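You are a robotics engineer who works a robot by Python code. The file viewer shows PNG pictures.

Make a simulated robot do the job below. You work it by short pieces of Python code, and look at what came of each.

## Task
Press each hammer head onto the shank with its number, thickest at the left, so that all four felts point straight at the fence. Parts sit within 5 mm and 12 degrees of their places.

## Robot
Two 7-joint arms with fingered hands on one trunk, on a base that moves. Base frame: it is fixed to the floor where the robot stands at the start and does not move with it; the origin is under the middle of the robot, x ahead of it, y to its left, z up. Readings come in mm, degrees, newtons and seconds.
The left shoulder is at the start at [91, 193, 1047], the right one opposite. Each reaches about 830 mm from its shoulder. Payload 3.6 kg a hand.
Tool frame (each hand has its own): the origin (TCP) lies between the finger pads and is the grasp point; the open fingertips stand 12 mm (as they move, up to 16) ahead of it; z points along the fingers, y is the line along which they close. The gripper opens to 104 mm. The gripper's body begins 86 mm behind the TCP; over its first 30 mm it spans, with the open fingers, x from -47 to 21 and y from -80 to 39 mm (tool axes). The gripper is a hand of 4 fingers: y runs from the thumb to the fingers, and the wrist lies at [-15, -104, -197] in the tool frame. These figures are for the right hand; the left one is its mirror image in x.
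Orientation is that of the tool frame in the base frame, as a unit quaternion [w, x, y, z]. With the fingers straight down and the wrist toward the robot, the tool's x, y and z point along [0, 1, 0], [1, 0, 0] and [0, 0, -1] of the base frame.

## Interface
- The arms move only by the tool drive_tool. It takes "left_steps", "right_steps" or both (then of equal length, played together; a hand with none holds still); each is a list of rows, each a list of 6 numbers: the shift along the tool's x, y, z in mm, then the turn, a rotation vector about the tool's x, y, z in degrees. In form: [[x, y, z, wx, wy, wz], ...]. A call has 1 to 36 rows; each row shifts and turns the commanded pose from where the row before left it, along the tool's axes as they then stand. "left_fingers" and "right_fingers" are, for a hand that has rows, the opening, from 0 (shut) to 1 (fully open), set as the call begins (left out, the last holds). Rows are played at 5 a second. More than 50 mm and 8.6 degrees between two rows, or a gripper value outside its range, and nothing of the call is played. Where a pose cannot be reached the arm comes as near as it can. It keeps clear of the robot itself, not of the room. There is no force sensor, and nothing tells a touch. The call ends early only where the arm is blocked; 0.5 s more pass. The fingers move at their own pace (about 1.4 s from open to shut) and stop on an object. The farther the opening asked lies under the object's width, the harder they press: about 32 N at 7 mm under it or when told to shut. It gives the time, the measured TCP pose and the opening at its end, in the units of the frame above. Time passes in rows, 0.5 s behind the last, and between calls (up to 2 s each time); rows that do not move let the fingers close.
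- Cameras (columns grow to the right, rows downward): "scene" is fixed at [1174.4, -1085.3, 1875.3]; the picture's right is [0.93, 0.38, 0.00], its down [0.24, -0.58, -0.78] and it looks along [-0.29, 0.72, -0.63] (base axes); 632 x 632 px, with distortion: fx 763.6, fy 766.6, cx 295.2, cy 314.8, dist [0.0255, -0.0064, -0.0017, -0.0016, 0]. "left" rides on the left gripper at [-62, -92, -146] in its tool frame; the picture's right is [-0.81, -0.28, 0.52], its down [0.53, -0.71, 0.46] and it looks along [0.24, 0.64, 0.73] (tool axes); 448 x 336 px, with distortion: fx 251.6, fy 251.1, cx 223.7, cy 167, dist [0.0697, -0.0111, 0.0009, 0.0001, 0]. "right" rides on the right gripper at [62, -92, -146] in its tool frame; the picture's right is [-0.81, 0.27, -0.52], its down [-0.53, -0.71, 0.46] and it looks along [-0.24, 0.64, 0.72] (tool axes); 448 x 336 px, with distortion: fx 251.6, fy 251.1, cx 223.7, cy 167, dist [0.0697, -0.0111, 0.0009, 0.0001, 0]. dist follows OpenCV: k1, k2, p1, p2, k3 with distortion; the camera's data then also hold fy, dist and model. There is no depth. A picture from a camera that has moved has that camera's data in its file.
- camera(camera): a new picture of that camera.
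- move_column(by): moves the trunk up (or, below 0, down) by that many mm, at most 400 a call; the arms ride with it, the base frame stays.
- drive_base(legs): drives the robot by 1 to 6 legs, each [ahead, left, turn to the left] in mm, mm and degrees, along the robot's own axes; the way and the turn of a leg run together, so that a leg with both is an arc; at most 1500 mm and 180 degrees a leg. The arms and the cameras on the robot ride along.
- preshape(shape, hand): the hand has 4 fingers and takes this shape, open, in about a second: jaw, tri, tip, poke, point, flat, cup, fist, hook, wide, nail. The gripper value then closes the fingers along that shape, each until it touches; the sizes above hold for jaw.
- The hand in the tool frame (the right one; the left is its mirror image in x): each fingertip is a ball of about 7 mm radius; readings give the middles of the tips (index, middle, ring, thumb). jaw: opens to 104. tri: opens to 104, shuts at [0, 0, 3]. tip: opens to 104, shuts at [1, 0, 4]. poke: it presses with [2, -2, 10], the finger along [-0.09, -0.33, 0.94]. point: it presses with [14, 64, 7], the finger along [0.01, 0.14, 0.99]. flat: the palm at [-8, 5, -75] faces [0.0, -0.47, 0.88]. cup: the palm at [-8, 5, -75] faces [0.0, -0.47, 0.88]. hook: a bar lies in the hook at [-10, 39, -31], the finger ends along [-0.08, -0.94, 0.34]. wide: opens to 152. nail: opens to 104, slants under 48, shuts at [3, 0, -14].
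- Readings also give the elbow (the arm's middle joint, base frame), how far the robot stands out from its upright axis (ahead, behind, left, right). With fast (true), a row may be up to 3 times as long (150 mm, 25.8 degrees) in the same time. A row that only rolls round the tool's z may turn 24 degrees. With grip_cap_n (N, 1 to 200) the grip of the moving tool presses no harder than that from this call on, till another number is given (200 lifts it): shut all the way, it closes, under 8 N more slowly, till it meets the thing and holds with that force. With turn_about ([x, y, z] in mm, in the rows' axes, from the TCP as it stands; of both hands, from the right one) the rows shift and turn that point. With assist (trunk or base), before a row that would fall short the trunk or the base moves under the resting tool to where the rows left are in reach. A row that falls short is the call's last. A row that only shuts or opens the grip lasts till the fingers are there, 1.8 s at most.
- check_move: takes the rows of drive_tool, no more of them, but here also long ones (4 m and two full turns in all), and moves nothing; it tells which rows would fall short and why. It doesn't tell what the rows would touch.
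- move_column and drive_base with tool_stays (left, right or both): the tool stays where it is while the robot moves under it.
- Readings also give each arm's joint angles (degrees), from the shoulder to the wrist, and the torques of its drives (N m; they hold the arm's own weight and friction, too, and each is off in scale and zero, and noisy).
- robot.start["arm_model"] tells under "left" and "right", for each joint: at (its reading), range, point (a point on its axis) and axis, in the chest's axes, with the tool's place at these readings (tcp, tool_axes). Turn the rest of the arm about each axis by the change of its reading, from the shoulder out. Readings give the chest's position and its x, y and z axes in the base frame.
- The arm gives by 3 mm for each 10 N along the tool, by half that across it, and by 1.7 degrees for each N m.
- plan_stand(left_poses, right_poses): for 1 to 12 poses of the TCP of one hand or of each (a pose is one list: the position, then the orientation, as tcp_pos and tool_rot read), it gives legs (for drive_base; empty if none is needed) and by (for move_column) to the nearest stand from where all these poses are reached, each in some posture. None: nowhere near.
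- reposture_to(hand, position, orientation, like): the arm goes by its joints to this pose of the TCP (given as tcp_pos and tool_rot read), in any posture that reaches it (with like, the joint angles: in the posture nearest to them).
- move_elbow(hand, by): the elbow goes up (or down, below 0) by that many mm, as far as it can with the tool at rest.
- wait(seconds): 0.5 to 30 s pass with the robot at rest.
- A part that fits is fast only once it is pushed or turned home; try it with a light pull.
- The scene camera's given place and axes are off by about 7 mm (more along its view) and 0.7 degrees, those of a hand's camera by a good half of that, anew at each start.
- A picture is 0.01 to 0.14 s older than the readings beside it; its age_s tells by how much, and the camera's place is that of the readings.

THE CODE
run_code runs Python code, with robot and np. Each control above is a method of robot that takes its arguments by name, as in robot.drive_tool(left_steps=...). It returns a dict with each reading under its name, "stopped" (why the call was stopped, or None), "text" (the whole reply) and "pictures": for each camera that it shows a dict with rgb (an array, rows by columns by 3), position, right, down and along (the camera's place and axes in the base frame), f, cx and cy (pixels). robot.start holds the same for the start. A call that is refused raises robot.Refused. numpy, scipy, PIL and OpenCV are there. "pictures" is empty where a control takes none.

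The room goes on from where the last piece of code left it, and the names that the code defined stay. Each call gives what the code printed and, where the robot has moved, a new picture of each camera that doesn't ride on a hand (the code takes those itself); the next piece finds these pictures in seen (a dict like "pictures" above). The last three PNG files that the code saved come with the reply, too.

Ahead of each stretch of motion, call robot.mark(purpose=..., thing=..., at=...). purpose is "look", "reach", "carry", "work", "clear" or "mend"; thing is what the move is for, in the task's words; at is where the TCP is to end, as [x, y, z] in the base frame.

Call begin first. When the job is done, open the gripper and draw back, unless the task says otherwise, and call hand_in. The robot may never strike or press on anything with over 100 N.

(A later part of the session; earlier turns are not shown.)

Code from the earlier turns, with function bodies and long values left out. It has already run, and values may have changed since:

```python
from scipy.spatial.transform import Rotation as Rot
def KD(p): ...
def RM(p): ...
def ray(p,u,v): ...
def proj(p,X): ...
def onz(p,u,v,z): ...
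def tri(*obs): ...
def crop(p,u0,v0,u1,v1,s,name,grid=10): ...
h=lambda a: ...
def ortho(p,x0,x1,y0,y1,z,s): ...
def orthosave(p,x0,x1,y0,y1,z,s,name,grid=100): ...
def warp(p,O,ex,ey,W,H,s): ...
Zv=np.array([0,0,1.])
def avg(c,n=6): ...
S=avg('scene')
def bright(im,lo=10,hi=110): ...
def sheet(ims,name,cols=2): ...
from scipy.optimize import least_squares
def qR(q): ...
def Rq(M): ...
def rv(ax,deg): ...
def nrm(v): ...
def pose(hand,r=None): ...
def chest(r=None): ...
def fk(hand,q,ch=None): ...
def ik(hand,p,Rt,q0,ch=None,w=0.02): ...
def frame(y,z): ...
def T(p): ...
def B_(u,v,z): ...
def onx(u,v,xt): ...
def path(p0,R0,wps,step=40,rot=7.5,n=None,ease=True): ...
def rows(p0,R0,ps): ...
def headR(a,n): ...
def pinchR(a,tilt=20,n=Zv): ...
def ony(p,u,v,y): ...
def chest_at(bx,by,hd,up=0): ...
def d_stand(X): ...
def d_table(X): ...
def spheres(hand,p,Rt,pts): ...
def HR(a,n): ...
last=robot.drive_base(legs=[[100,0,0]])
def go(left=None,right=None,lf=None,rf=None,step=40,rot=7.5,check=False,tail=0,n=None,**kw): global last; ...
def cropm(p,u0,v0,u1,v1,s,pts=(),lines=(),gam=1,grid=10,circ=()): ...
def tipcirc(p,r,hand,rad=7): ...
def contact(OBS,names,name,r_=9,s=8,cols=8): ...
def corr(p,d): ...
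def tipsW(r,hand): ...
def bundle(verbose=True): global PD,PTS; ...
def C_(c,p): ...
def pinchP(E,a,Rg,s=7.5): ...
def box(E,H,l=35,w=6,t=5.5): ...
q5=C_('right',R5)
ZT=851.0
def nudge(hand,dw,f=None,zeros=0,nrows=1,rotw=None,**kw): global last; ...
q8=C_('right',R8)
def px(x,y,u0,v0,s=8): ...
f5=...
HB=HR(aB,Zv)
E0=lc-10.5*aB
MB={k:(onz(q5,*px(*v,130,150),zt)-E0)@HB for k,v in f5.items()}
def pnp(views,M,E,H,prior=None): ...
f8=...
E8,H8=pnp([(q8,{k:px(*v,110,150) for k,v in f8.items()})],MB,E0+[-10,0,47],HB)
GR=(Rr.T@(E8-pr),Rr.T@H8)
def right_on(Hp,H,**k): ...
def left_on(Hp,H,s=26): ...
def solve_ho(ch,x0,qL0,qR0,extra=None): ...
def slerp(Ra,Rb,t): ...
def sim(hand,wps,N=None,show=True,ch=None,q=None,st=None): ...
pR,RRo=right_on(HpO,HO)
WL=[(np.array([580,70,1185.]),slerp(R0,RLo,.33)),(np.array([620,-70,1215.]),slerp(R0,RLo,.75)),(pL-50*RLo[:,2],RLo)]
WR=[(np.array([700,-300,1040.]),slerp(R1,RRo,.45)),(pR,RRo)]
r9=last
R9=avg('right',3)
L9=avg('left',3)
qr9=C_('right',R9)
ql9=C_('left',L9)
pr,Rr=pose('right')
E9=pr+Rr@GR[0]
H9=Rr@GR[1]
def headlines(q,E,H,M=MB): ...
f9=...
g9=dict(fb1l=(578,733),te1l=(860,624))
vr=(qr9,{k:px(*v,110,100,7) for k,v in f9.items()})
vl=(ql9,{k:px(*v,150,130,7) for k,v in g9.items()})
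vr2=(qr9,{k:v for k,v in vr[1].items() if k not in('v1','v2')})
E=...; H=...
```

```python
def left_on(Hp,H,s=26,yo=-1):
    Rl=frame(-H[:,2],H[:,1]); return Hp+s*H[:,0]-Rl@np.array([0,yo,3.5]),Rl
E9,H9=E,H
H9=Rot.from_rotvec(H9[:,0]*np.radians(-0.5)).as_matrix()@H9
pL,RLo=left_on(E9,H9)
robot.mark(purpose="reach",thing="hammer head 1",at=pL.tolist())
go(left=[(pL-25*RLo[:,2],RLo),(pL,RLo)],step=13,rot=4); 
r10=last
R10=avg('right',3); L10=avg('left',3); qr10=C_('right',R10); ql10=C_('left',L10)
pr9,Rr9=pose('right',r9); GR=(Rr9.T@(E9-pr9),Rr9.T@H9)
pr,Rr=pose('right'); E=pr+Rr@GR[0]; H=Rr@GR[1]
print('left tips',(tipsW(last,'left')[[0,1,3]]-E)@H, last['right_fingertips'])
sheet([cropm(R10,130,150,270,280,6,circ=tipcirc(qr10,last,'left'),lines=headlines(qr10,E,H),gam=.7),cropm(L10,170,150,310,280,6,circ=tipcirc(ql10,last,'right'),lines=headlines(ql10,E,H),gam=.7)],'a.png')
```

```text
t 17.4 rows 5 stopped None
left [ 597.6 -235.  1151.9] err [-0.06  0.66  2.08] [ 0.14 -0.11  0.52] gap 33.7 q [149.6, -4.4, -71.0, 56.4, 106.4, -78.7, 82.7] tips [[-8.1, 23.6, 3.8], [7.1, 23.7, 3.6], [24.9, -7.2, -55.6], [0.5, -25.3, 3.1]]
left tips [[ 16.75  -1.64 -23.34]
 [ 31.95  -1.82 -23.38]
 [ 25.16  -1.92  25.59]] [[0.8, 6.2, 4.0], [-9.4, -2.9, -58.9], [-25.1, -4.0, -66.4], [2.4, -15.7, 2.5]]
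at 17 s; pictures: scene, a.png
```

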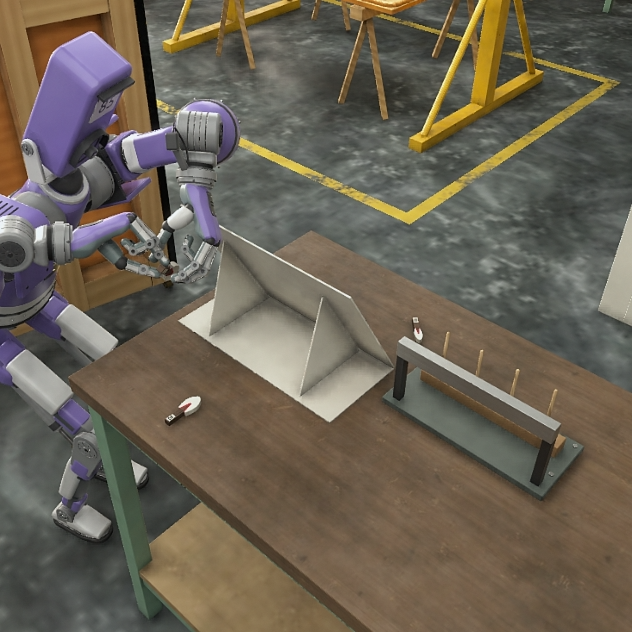

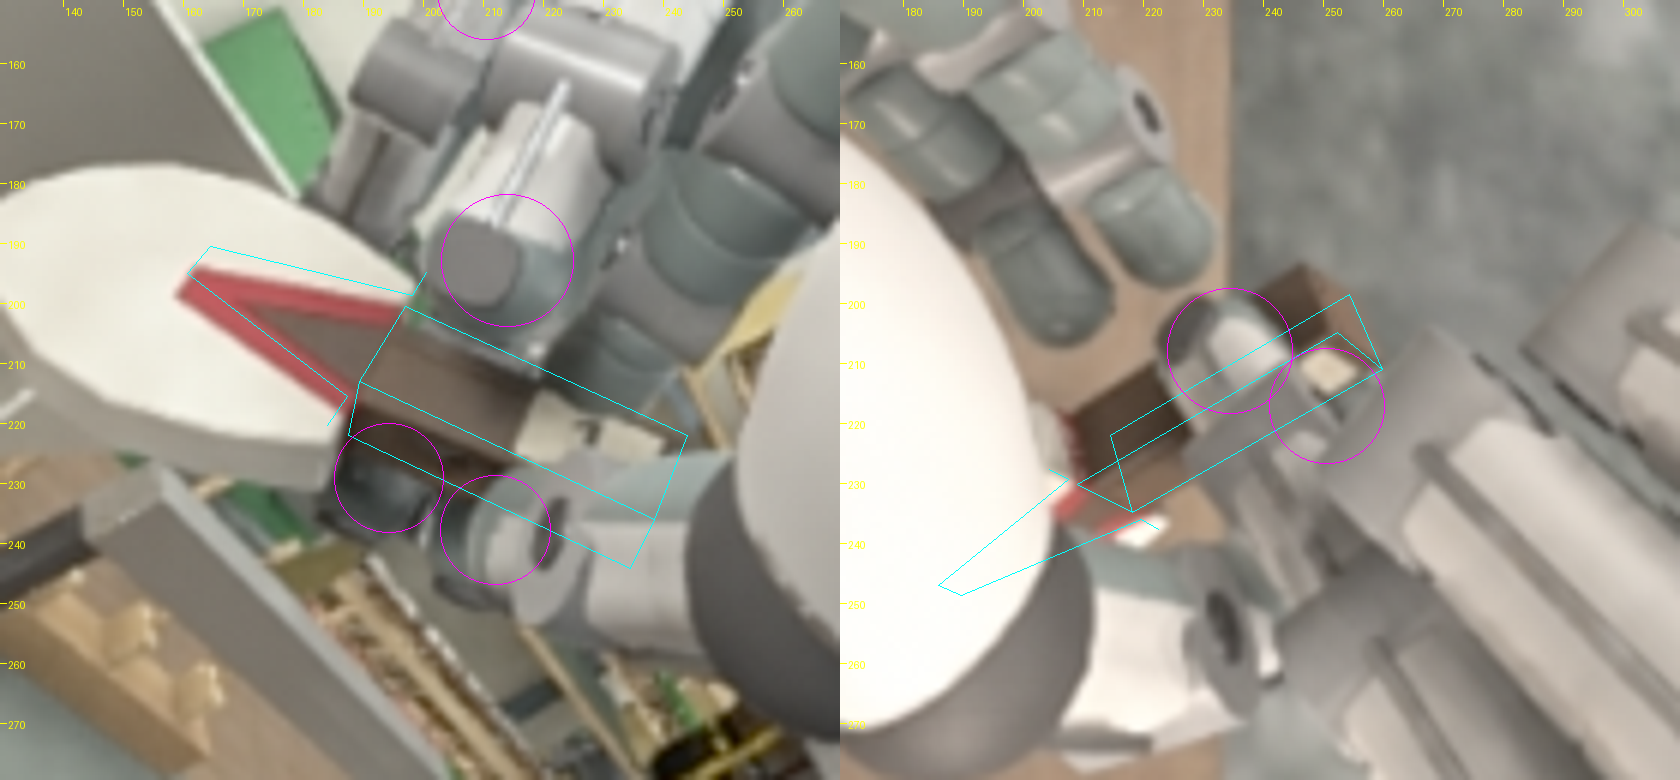

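```python
nudge('left',2.8*H[:,1]+1.0*H[:,0],f=0.0,zeros=4,grip_cap_n=20)
r11=last; print(last['right_finger_gap'],last['right_fingertips'])
R11=avg('right',3); L11=avg('left',3); qr11=C_('right',R11); ql11=C_('left',L11)
pr,Rr=pose('right'); E=pr+Rr@GR[0]; H=Rr@GR[1]
print('left tips',(tipsW(last,'left')[[0,1,3]]-E)@H)
sheet([cropm(R11,130,150,270,280,6,circ=tipcirc(qr11,last,'left'),lines=headlines(qr11,E,H),gam=.7),cropm(L11,170,150,310,280,6,circ=tipcirc(ql11,last,'right'),lines=headlines(ql11,E,H),gam=.7)],'a.png')
```

```text
t 18.9 stopped None left [596.4, -235.6, 1146.9] gap 7.1 tips [[-8.7, 9.0, 3.4], [9.3, 9.2, 4.3], [24.7, -6.7, -56.5], [-0.5, -11.1, 3.1]] tq [14.5, 1.61, 6.45, -1.76, -0.02, 0.78, 0.21]
3.2 [[0.8, 6.2, 4.0], [-9.4, -2.9, -58.9], [-25.1, -4.0, -66.4], [2.4, -15.7, 2.5]]
left tips [[ 19.19   2.23 -10.41]
 [ 37.19   3.16 -10.53]
 [ 27.29   2.06   9.73]]
at 19 s; pictures: scene, a.png
```

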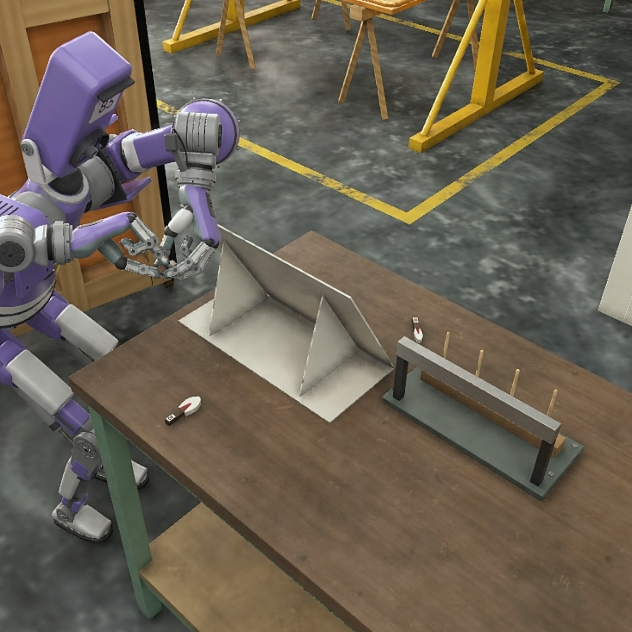

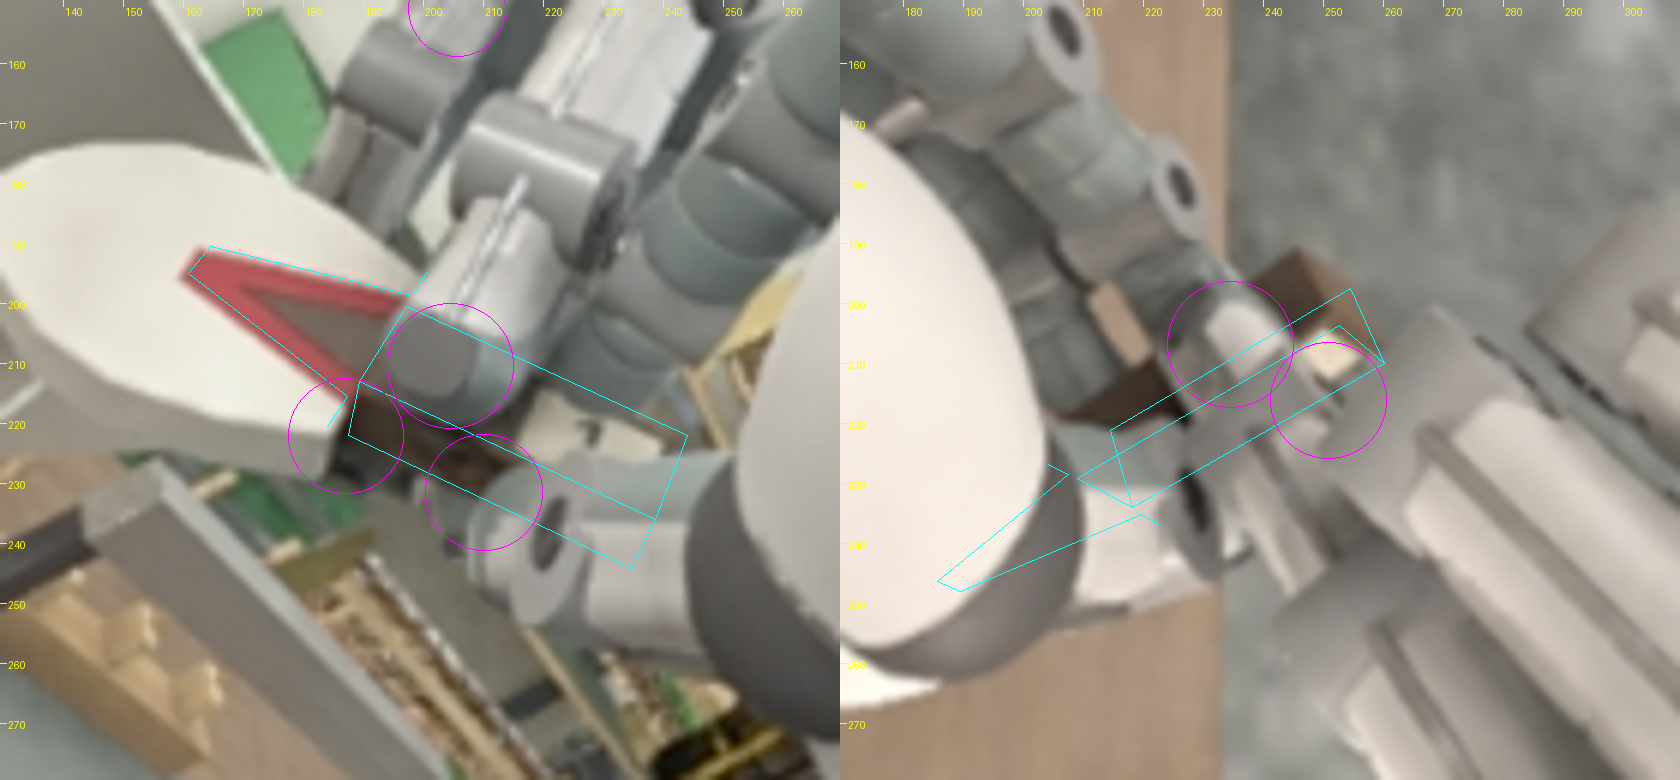

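```python
pr,Rr=pose('right'); a,b,n=H.T
w1=pr-14*a+14*n; w2=pr-34*a+26*n+10*b; w3=pr-40*a+20*n+60*b
robot.mark(purpose="clear",thing="hammer head 1",at=w3.tolist())
last=robot.drive_tool(right_steps=[[0.]*6],right_fingers=0.3); print(last['time'],last['right_finger_gap'],last['left_finger_gap'])
go(right=[(w1,Rr),(w2,Rr),(w3,Rr)],step=20)
r12=last; print(last['left_finger_gap'],last['left_fingertips'])
R12=avg('right',4); L12=avg('left',4); qr12=C_('right',R12); ql12=C_('left',L12)
sheet([cropm(R12,90,70,230,200,6,circ=tipcirc(qr12,last,'left'),lines=headlines(qr12,E,H),gam=.6),cropm(L12,170,150,310,280,6,lines=headlines(ql12,E,H),gam=.7)],'a.png')
```

```text
20.4 34.3 6.5
t 22.0 rows 6 stopped None
right [ 557.  -311.  1159.4] err [-0.66  1.13 -1.3 ] [-0.01 -0.26  0.09] gap 33.8 q [31.1, 79.2, 53.6, 119.2, 112.2, -55.5, -33.1] tips [[-0.1, 23.4, 3.8], [-8.8, -3.8, -47.3], [-24.5, -6.5, -55.3], [-0.3, -23.5, 3.0]]
6.5 [[-8.8, 9.2, 4.3], [9.3, 8.7, 3.2], [24.5, -5.5, -64.3], [-1.0, -9.9, 1.9]]
at 22 s; pictures: scene, a.png
```

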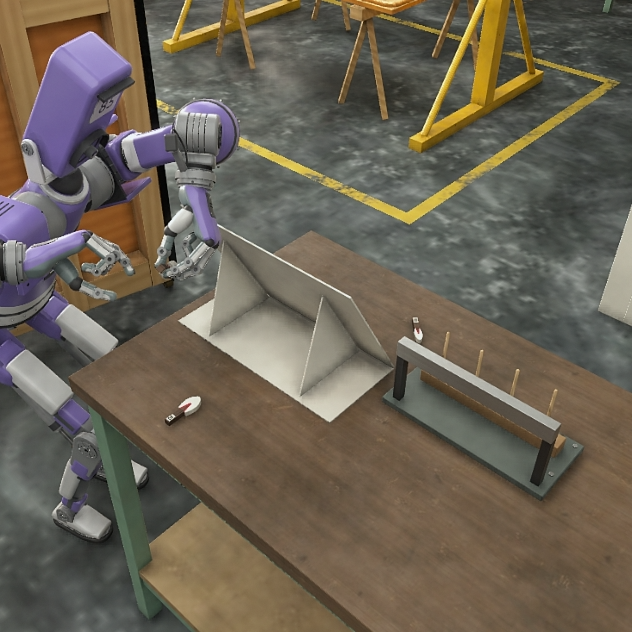

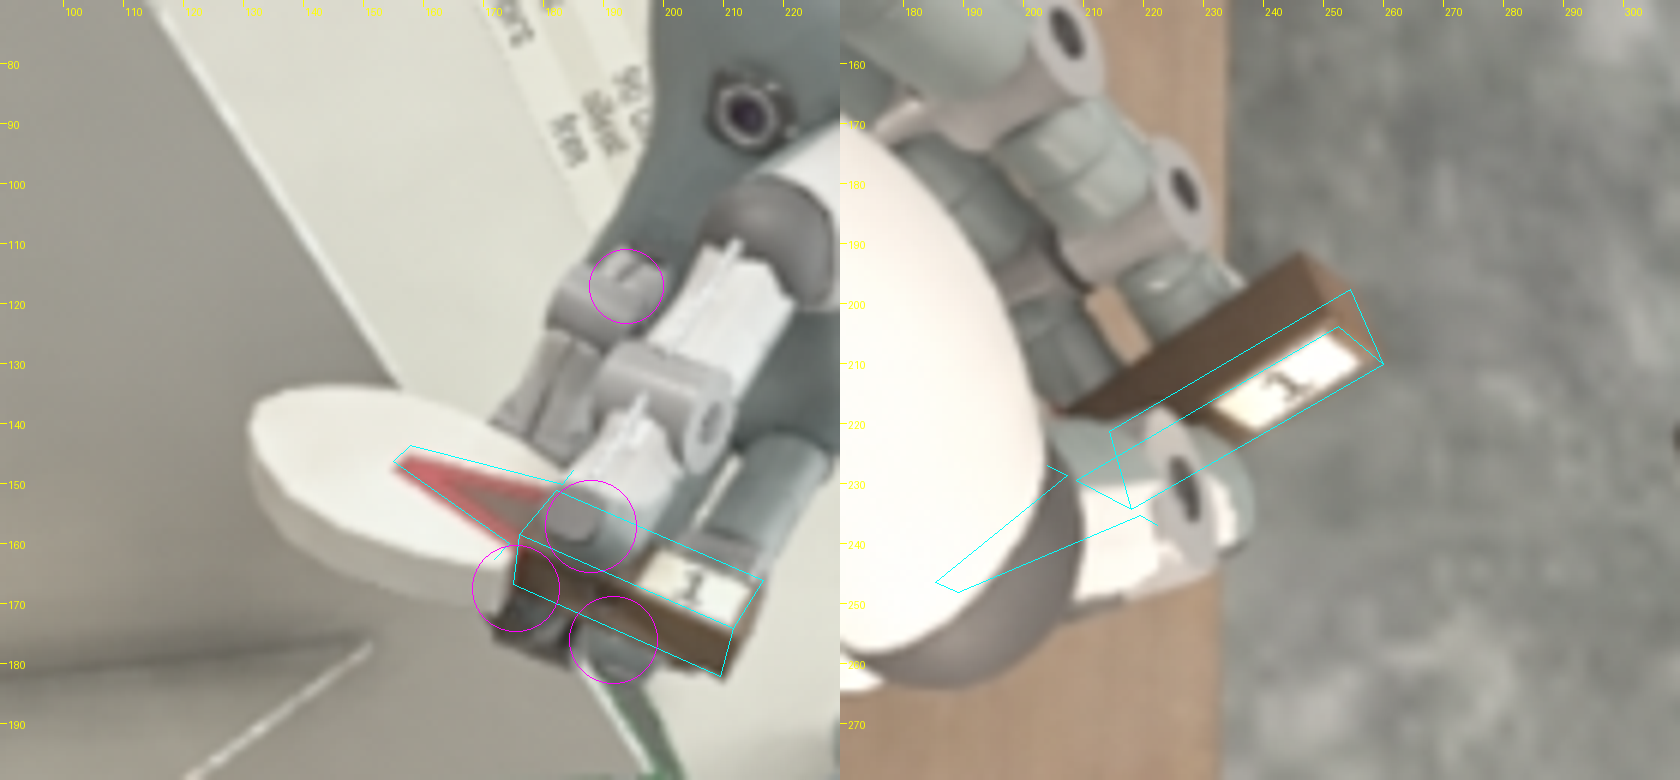

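```python
cropm(R12,125,125,225,195,14,gam=.5).save('a.png'); cropm(L12,195,180,270,235,16,gam=.7).save('b.png')
im=crop(R12,170,152,220,187,24,None,0); bright(im,15,90).save('c.png')
```

```text
at 22 s; pictures: a.png, b.png, c.png
```

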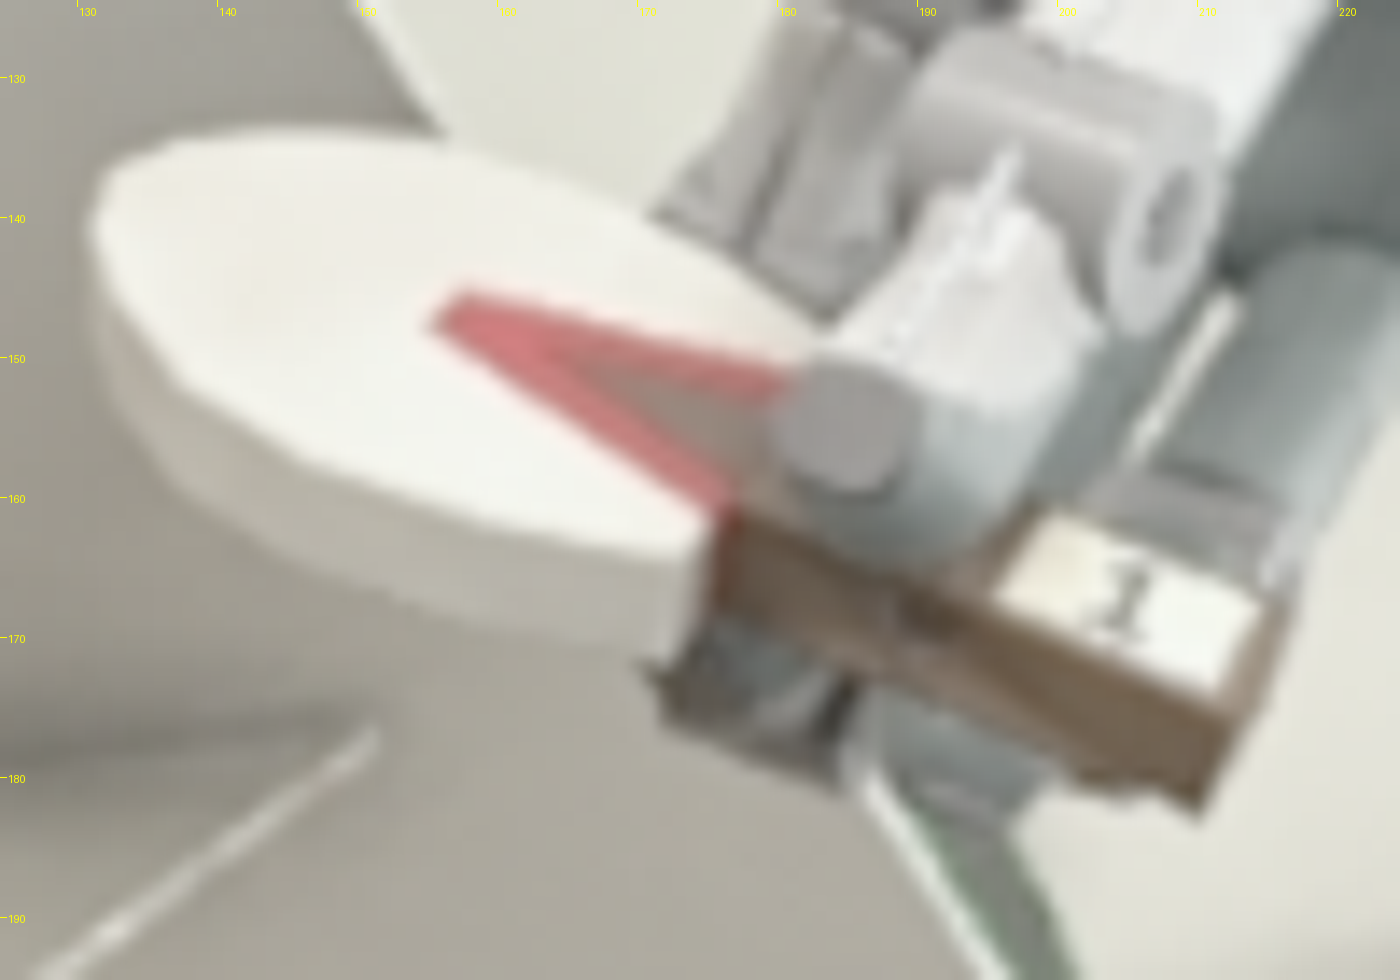

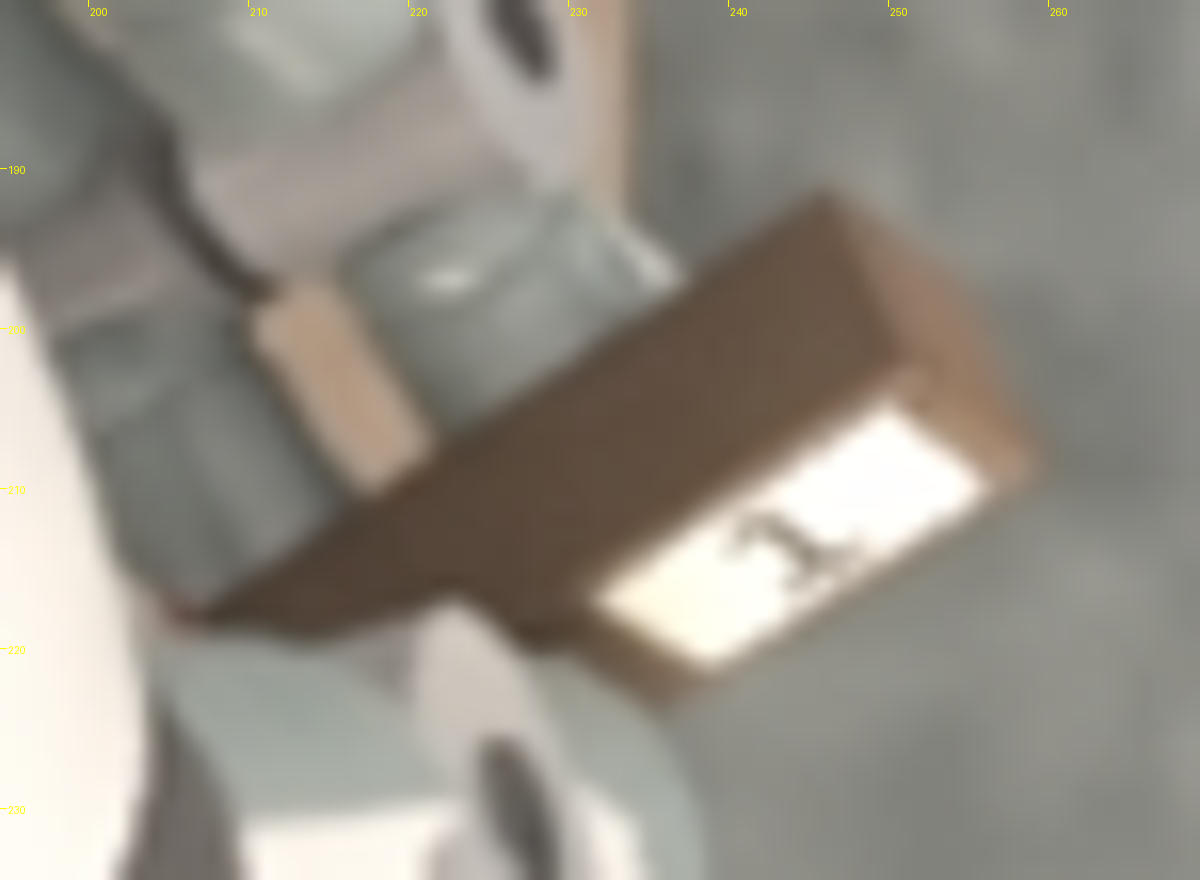

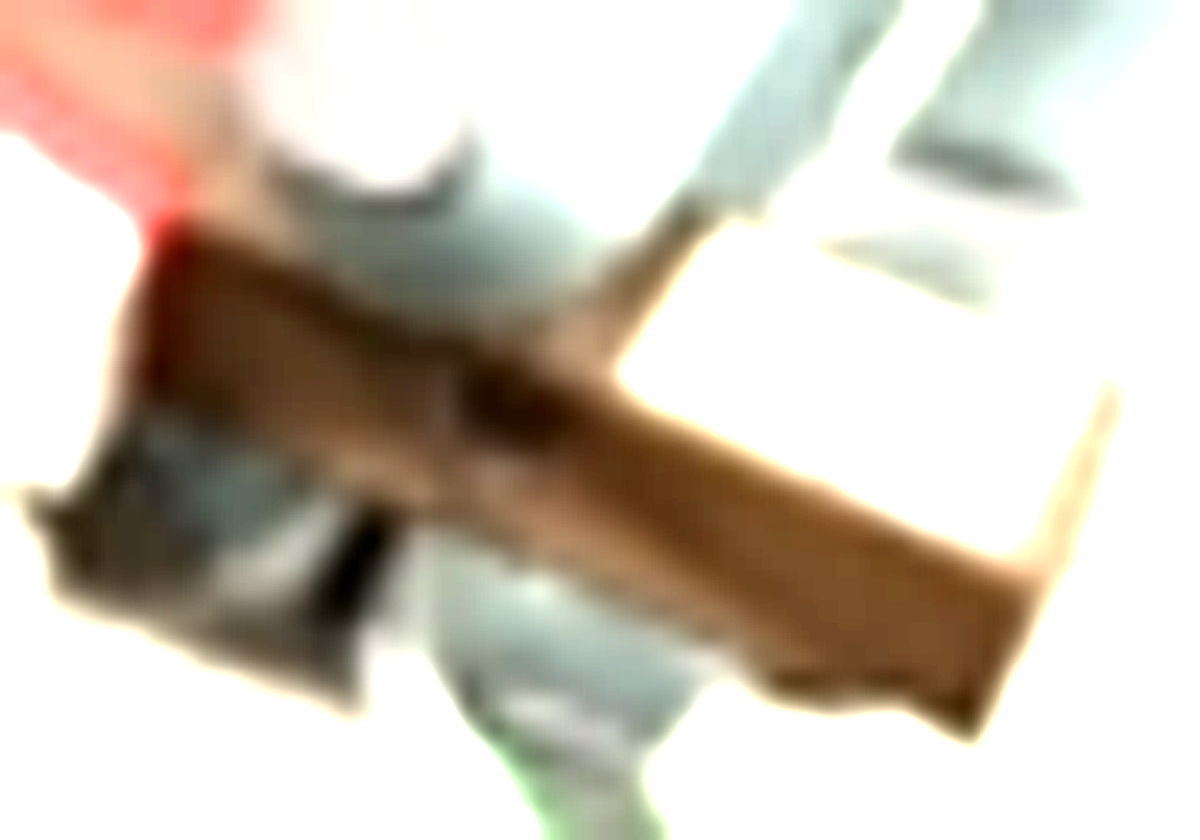

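```python
def model(th):
    t,wb,s1,s2,lw,sa,wa,sf,wf,wr=th
    M=dict(te1=[0,-wb,t],te2=[0,wb,t],te1l=[0,-wb,-t],te2l=[0,wb,-t],l1=[s2,-lw,t],l2=[s1,-lw,t],l3=[s1,lw,t],l4=[s2,lw,t],
      ra1=[sa,-wa,t],ra2=[sa,wa,t],fb1=[sf,-wf,t],fb2=[sf,wf,t],fb1l=[sf,-wf,-t],fb2l=[sf,wf,-t],rb1=[sf,-wr,t],rb2=[sf,wr,t])
    return {k:np.array(v,float) for k,v in M.items()}
f12=dict(ra1=(462,289),ra2=(424,326),fb2=(694,560),fb2l=(664,660),rb2=(720,524),l1=(1048,506),l2=(1266,600),l3=(1216,690),l4=(992,598),te2=(1236,728),te2l=(1200,824),te1=(1297,600))
g12=dict(te1l=(828,187),te2l=(965,278),te2=(1048,462),te1=(912,362),l2=(890,400),l3=(992,487),l4=(712,672),l1=(592,600))
V5=[(q5,{k:px(*v,130,150) for k,v in f5.items() if k[0]!='v'})]; V5[0][1]['fb2l']=px(425,665,130,150)
V8=[(q8,{k:px(*v,110,150) for k,v in f8.items() if k[0]!='v'})]
V12=[(qr12,{k:px(*v,125,125,14) for k,v in f12.items()}),(ql12,{k:px(*v,195,180,16) for k,v in g12.items()})]
sets=[(V5,E0,HB),(V8,E8,H8),(V12,E,H)]
def f(x):
    M=model(x[:10]); r_=[]
    for i,(vs,E_,H_) in enumerate(sets):
        y=x[10+6*i:16+6*i]; Hh=Rot.from_rotvec(y[3:]/50).as_matrix()@H_
        for j,(p,ob) in enumerate(vs):
            off=x[28:31] if (i==2 and j==0) else 0
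            r_.append((proj(p,[E_+y[:3]+off+Hh@M[k] for k in ob])-np.array(list(ob.values()))).ravel()/.35)
        if i==0: r_.append([(y[2]+M['te1'][2]-5.5)/1.,y[3]/.05,y[4]/.05])
    r_.append(x[28:31]/1.3)
    return np.concatenate(r_)
s=least_squares(f,np.r_[5.5,6.2,2.6,18.2,4.8,59.8,2.4,36.2,12.3,8.1,np.zeros(21)],loss='soft_l1',f_scale=2); sd=np.sqrt(np.diag(np.linalg.inv(s.jac.T@s.jac)))
print(np.sqrt((s.fun**2).mean())*.35,s.x[:10],sd[:10],s.x[28:]); THB=s.x[:10]; MB=model(THB)
y=s.x[22:28]; E12=E+y[:3]; H12=Rot.from_rotvec(y[3:]/50).as_matrix()@H; print(sd[22:25],np.degrees(sd[25:28]/50))
pl,Rl=pose('left',r12); GL=(Rl.T@(E12-pl),Rl.T@H12); print(GL)
print('tips',(tipsW(r12,'left')[[0,1,3]]-E12)@H12)
def onface(q,uv,E,H,ax,val):
    o,d=ray(q,*uv); t=(val-(o-E)@H[:,ax])/(d@H[:,ax]); return (o+t*d-E)@H
for uv in [(190.2,168.3),(187.3,167.5),(193.4,169.6)]: print('bore',onface(qr12,uv,E12+s.x[28:31],H12,1,THB[1]))
```

```text
0.22905655907179848 [ 4.94  6.37  2.15 17.73  4.79 59.47  2.43 35.77 12.13  8.18] [0.12 0.17 0.16 0.17 0.1  0.3  0.13 0.21 0.15 0.15] [ 0.04 -0.98  0.09]
[0.13 0.52 1.07] [0.37 0.78 0.65]
(array([-27.82,  -1.12,   0.39]), array([[ 1.  , -0.05, -0.04],
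       [-0.04, -0.01, -1.  ],
       [ 0.05,  1.  , -0.01]]))
tips [[ 18.77   2.89 -11.08]
 [ 36.8    0.89 -11.27]
 [ 27.18   0.23   7.72]]
bore [21.87  6.37  2.61]
bore [24.67  6.37  2.06]
bore [18.7   6.37  2.7 ]
at 22 s; pictures: none, as the robot has not moved
```

```python
S12=avg('scene',2)
print('A moved?',np.abs(S12['rgb'][390:430,160:205].astype(int)-S['rgb'][390:430,160:205]).mean())
aA=nrm((PTS['Aapex']-PTS['Alab'])*[1,1,0]); EA=PTS['Alab']-10*aA; EA[2]=ZT+5
RA=pinchR(aA,20)
def pinchP(E,a,Rg,s=9.5,z=7.3):
    c=E+s*a; c[2]=ZT+z; return c-Rg@np.array([0.5,-0.8,3.7])
gA=pinchP(EA,aA,RA); preA=gA-RA[:,2]*30; print(aA,gA,preA)
p1,R1=pose('right')
WR=[(np.array([570,-335,1050.]),slerp(R1,RA,.55)),(preA-RA[:,2]*35,RA),(preA,RA)]
sim('right',WR)
pl,Rl=pose('left'); _,_,pts=fk('left',last['left_joint angles']); XL,rl=spheres('left',pl,Rl,pts); XL=np.vstack([XL,E12+62*H12[:,0]]); rl=np.r_[rl,25]
for p,Rm in path(p1,R1,WR):
    X,rad=spheres('right',p,Rm,pts); X=X[:4];rad=rad[:4]; print('%.0f'%(np.linalg.norm(X[:,None]-XL[None],axis=2)-rad[:,None]-rl[None]).min(),end=' ')
go(right=WR,check=True)
```

```text
A moved? 2.285925925925926
[0.35 0.94 0.  ] [ 604.39 -300.95  861.61] [ 600.81 -310.57  889.8 ]
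0 [ 557.25 -314.35 1152.92] e0.0 [ 30.  78.  54. 120. 109. -56. -28.] lim 24 stand 205 elbow [ 204. -504. 1005.]
1 [ 558.24 -320.34 1138.97] e0.0 [ 29.  78.  55. 122. 104. -58. -19.] lim 22 stand 209 elbow [ 202. -503. 1000.]
2 [ 559.79 -325.36 1123.79] e0.0 [ 27.  77.  56. 123.  99. -60. -10.] lim 21 stand 212 elbow [ 200. -503.  997.]
3 [ 561.79 -329.37 1107.5 ] e0.0 [ 26.  77.  56. 125.  95. -62.  -2.] lim 19 stand 215 elbow [ 199. -502.  996.]
4 [ 564.16 -332.34 1090.21] e0.0 [ 24.  77.  55. 126.  91. -63.   6.] lim 18 stand 217 elbow [ 198. -502.  995.]
5 [ 566.77 -334.22 1072.03] e0.0 [ 23.  77.  54. 127.  87. -65.  14.] lim 17 stand 218 elbow [ 197. -503.  997.]
6 [ 569.55 -334.99 1053.08] e0.0 [ 21.  78.  53. 128.  84. -67.  22.] lim 16 stand 218 elbow [ 197. -503.  999.]
7 [ 572.89 -334.69 1033.48] e0.0 [ 20.  79.  51. 128.  81. -68.  30.] lim 16 stand 216 elbow [ 198. -504. 1005.]
8 [ 577.39 -333.49 1013.  ] e0.0 [ 18.  81.  49. 128.  79. -68.  38.] lim 16 stand 213 elbow [ 201. -505. 1012.]
9 [ 582.64 -331.41  991.04] e0.0 [ 16.  83.  46. 128.  77. -68.  46.] lim 16 stand 210 elbow [ 204. -505. 1022.]
10 [ 588.19 -328.43  967.04] e0.0 [ 14.  86.  43. 127.  75. -67.  54.] lim 17 stand 205 elbow [ 209. -506. 1035.]
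11 [ 593.6  -324.57  940.4 ] e0.0 [ 11.  89.  40. 125.  75. -65.  62.] lim 19 stand 194 elbow [ 217. -505. 1048.]
12 [ 598.48 -317.94  909.22] e0.0 [  7.  92.  36. 125.  72. -61.  69.] lim 19 stand 184 elbow [ 224. -504. 1058.]
13 [ 600.81 -310.57  889.8 ] e0.0 [  5.  93.  34. 126.  68. -58.  72.] lim 18 stand 176 elbow [ 229. -504. 1062.]
38 43 49 57 57 58 60 66 74 85 80 66 62 68 14 rows: every row is in reach
right fingertips at the last pose, as now bent (base frame): [[622.0, -319.0, 887.0], [588.0, -333.0, 932.0], [579.0, -349.0, 934.0], [578.0, -303.0, 888.0]]
at 22 s; pictures: scene
```

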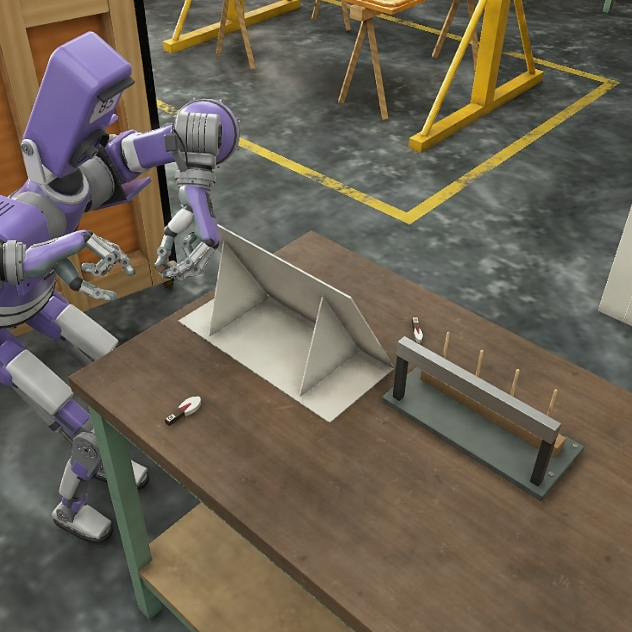

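```python
robot.mark(purpose="reach",thing="hammer head 30",at=gA.tolist())
go(right=WR,rf=0.42)
r13=last; R13=avg('right',3); q13=C_('right',R13)
cropm(R13,110,150,270,280,8,circ=tipcirc(q13,last,'right'),lines=[proj(q13,l) for l in box(EA,HR(aA,Zv),36,6.4,5)],gam=.7).save('a.png')
```

```text
t 25.1 rows 14 stopped None
right [ 601.5 -310.6  890.7] err [ 0.69 -0.03  0.9 ] [-0.06  0.46  0.06] gap 41.8 q [7.2, 93.6, 31.8, 125.7, 69.0, -57.7, 71.9] tips [[0.8, 28.9, 4.7], [-8.8, -3.8, -47.3], [-24.5, -6.5, -55.3], [-0.1, -29.9, 3.2]]
at 25 s; pictures: scene, a.png
```

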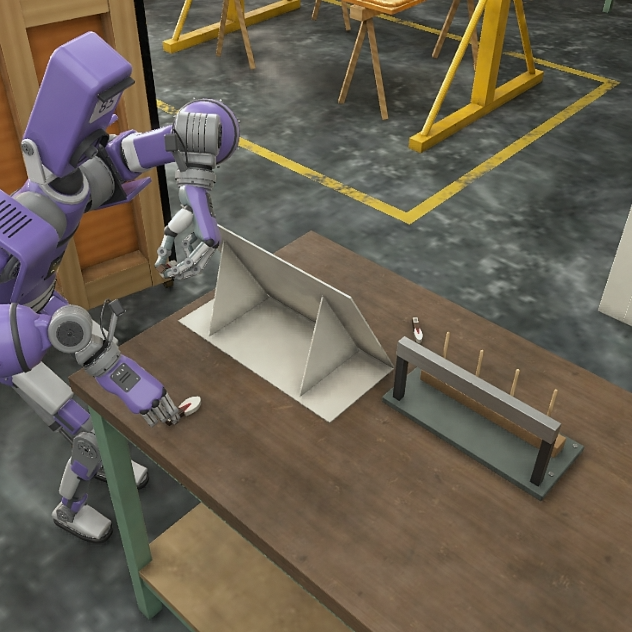

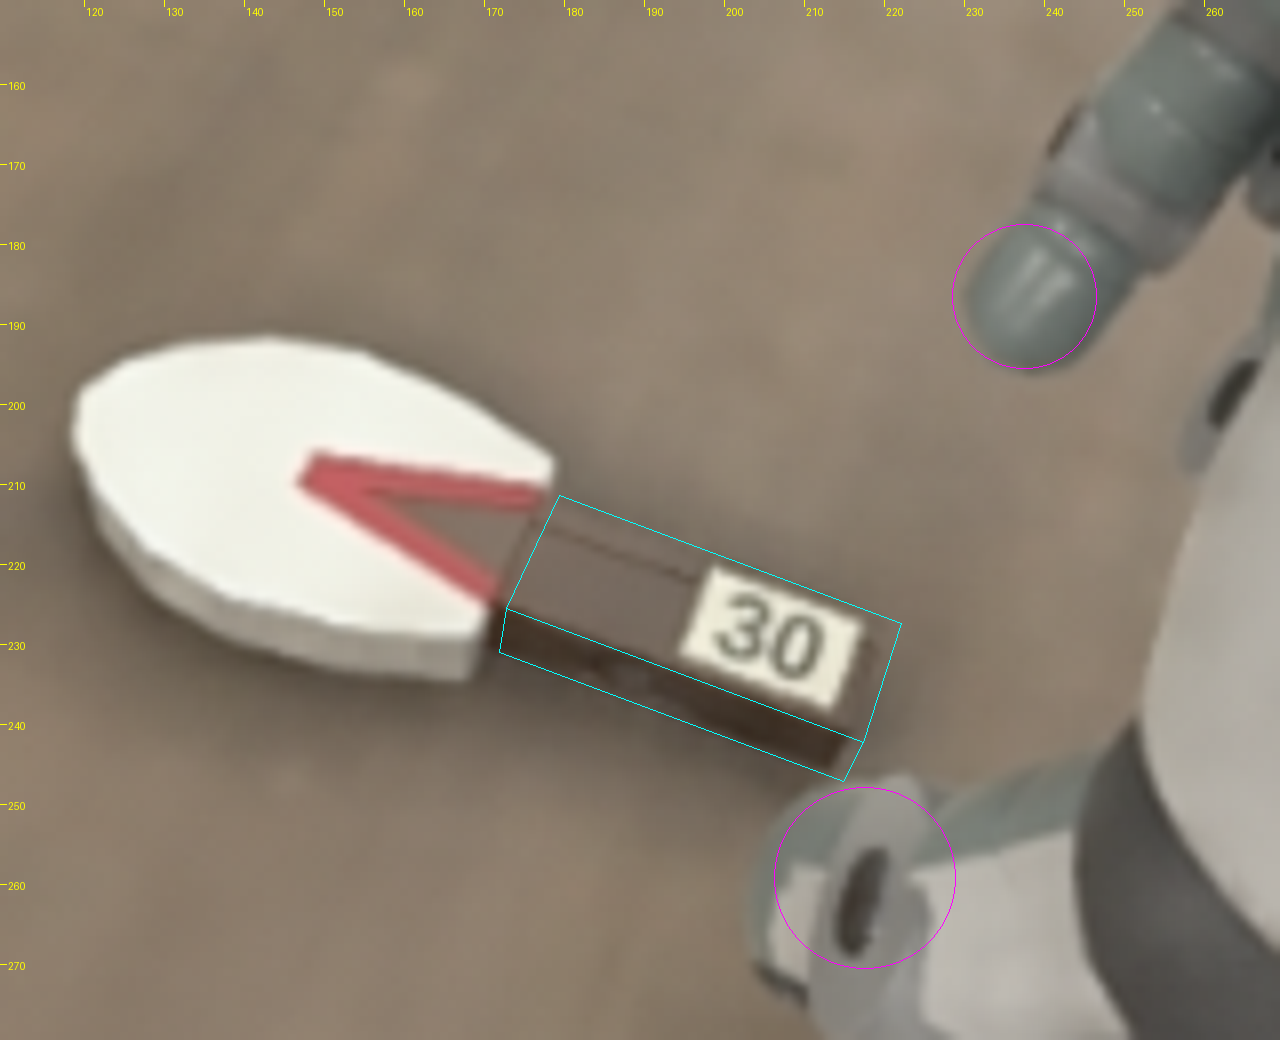

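```python
f13=dict(ra1=(315,451),ra2=(295,485),fb1=(558,460),fb2=(474,636),rb1=(546,487),rb2=(490,605),l1=(712,564),l2=(865,622),l3=(833,710),l4=(677,652),te2=(846,738))
zt=ZT+10.3
def tabfit(q,ob,zt):
    W={k:onz(q,*v,zt) for k,v in ob.items()}
    lc=np.mean([W[k] for k in('l1','l2','l3','l4')],0); ap=(W['ra1']+W['ra2'])/2
    a=nrm(ap-lc); E=lc-10*a; E[2]=zt-5; H=HR(a,Zv)
    M={k:(v-E)@H for k,v in W.items()}
    for k,v in M.items(): print(k,v,end='; ')
    th=np.array([5,6.4,2.1,17.8,4.8,(M['ra1'][0]+M['ra2'][0])/2,abs(M['ra1'][1]-M['ra2'][1])/2,(M['fb1'][0]+M['fb2'][0])/2,abs(M['fb1'][1]-M['fb2'][1])/2,abs(M['rb1'][1]-M['rb2'][1])/2])
    return E,H,th
EA,HA,THA=tabfit(q13,{k:px(*v,110,150) for k,v in f13.items()},zt); MA=model(THA); print(EA,HA[:,0],THA)
print('bore',onface(q13,px(632,678,110,150),EA,HA,1,6.4))
aA=HA[:,0]; RA=pinchR(aA,20); gA=pinchP(EA,aA,RA,z=7.0)
go(right=[(gA,RA)],step=10,tail=1)
r14=last; R14=avg('right',2); q14=C_('right',R14); print((tipsW(last,'right')[[0,3]]-EA)@HA,last['right_joint torques'],r13['right_joint torques'])
cropm(R14,110,150,270,280,8,circ=tipcirc(q14,last,'right'),lines=[proj(q14,l) for l in box(EA,HA,36,6.4,5)],gam=.7).save('a.png')
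```

```text
ra1 [57.78 -1.99  5.  ]; ra2 [57.84  1.99  5.  ]; fb1 [35.99 -9.88  5.  ]; fb2 [36.15 10.07  5.  ]; rb1 [35.94 -6.66  5.  ]; rb2 [36.03  6.72  5.  ]; l1 [17.91 -4.95  5.  ]; l2 [ 1.87 -4.74  5.  ]; l3 [2.22 4.89 5.  ]; l4 [17.99  4.8   5.  ]; te2 [0.25 7.04 5.  ]; [ 601.76 -306.58  856.3 ] [0.34 0.94 0.  ] [ 5.    6.4   2.1  17.8   4.8  57.81  1.99 36.07  9.97  6.69]
bore [21.3  6.4 -0.3]
t 26.5 rows 5 stopped None
right [ 605.  -301.2  862. ] err [-0.16 -1.65  0.69] [-0.02 -0.16  0.16] gap 42.5 q [3.0, 96.2, 29.0, 126.4, 63.2, -51.6, 77.6] tips [[0.8, 28.9, 4.7], [-8.8, -3.8, -47.3], [-24.5, -6.5, -55.3], [-0.1, -29.9, 3.2]]
[[  8.6  -30.12   1.64]
 [  7.08  28.68   2.58]] [8.18, 7.83, 5.58, -1.29, -0.28, 0.3, -0.07] [8.88, 8.4, 6.76, -1.36, -0.45, 0.5, -0.05]
at 27 s; pictures: scene, a.png
```

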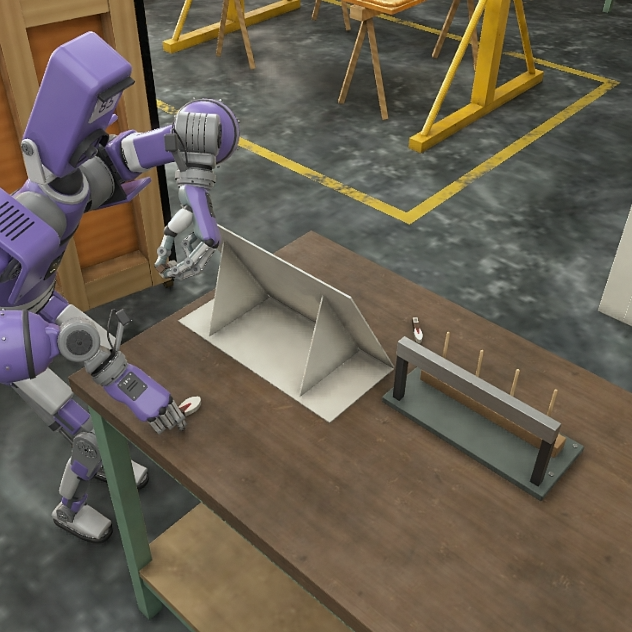

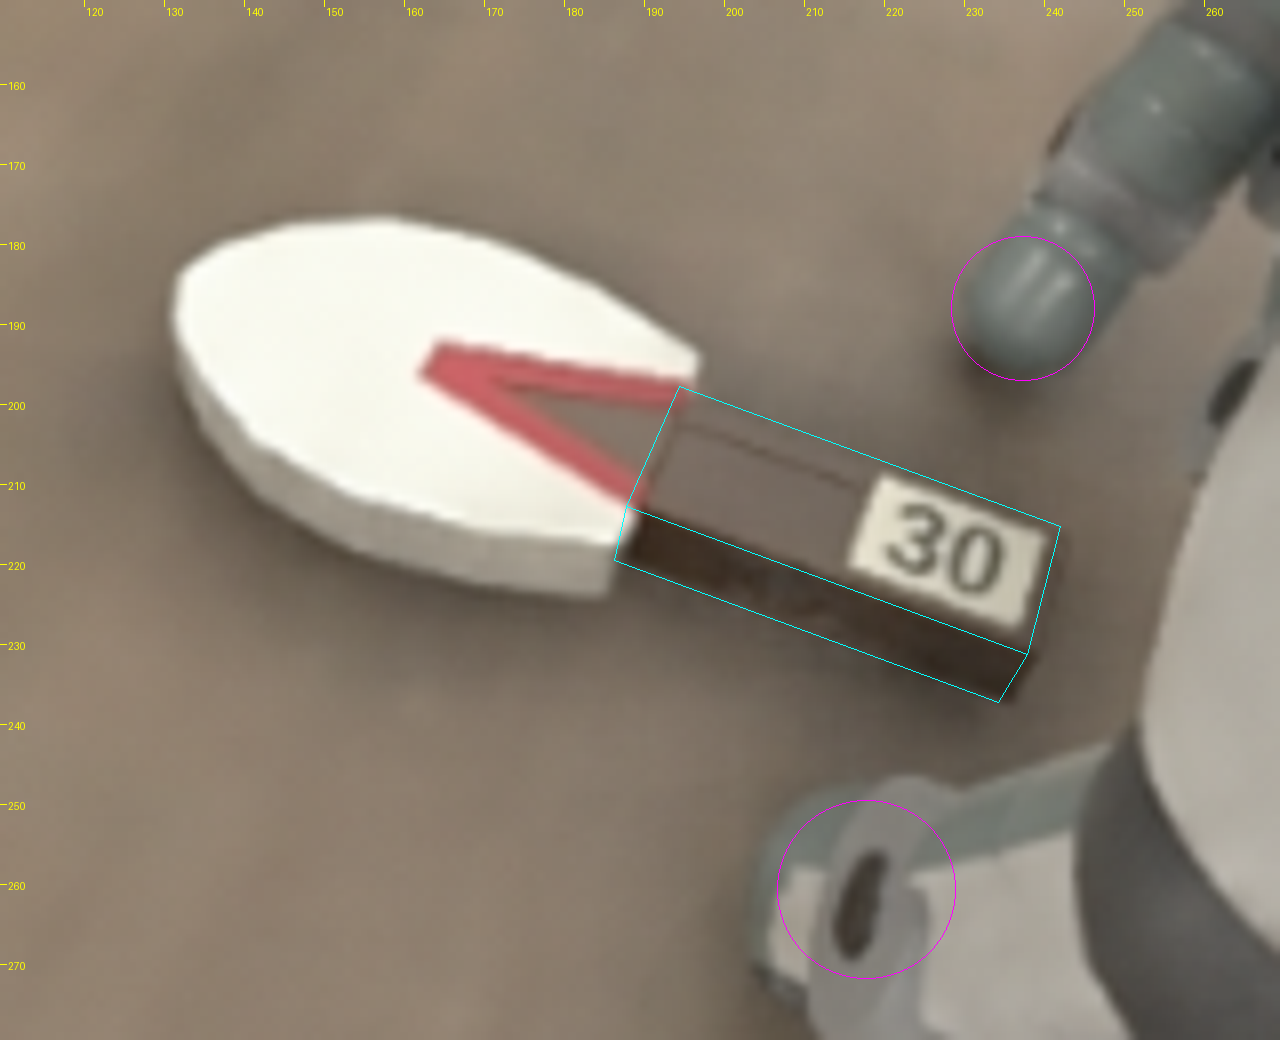

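```python
nudge('right',0.7*aA+[0,0,-1.0]-1.5*HA[:,1],f=0.0,zeros=4,grip_cap_n=15)
R15=avg('right',2); r15=last
p0,R0=pose('right')
robot.mark(purpose="carry",thing="hammer head 30",at=(p0+[-15,0,70]).tolist())
if last['right_finger_gap']>1.5: go(right=[(p0+[0,0,18],R0),(p0+[-15,0,70],R0)],step=18)
r16=last; R16=avg('right',3); q16=C_('right',R16)
cropm(R15,110,150,270,280,8,gam=.7).save('b.png')
cropm(R16,110,150,270,280,8,circ=tipcirc(q16,last,'right'),gam=.7).save('a.png')
```

```text
t 28.0 stopped None right [605.8, -299.9, 864.0] gap 10.4 tips [[0.6, 10.7, 4.5], [-8.8, -3.8, -47.3], [-24.5, -6.5, -55.3], [0.8, -17.9, 4.0]] tq [7.62, 7.55, 4.97, -1.73, -0.44, -0.05, -0.12]
t 29.8 rows 6 stopped None
right [ 590.1 -300.8  928.9] err [-0.7 -0.9 -5.1] [-0.18 -0.13 -0.03] gap 7.2 q [13.1, 93.2, 34.3, 127.8, 74.3, -63.9, 70.9] tips [[1.1, 9.0, 3.5], [-7.8, -3.0, -57.8], [-25.4, -5.3, -65.7], [2.2, -14.5, 3.1]]
at 30 s; pictures: scene, b.png, a.png
```

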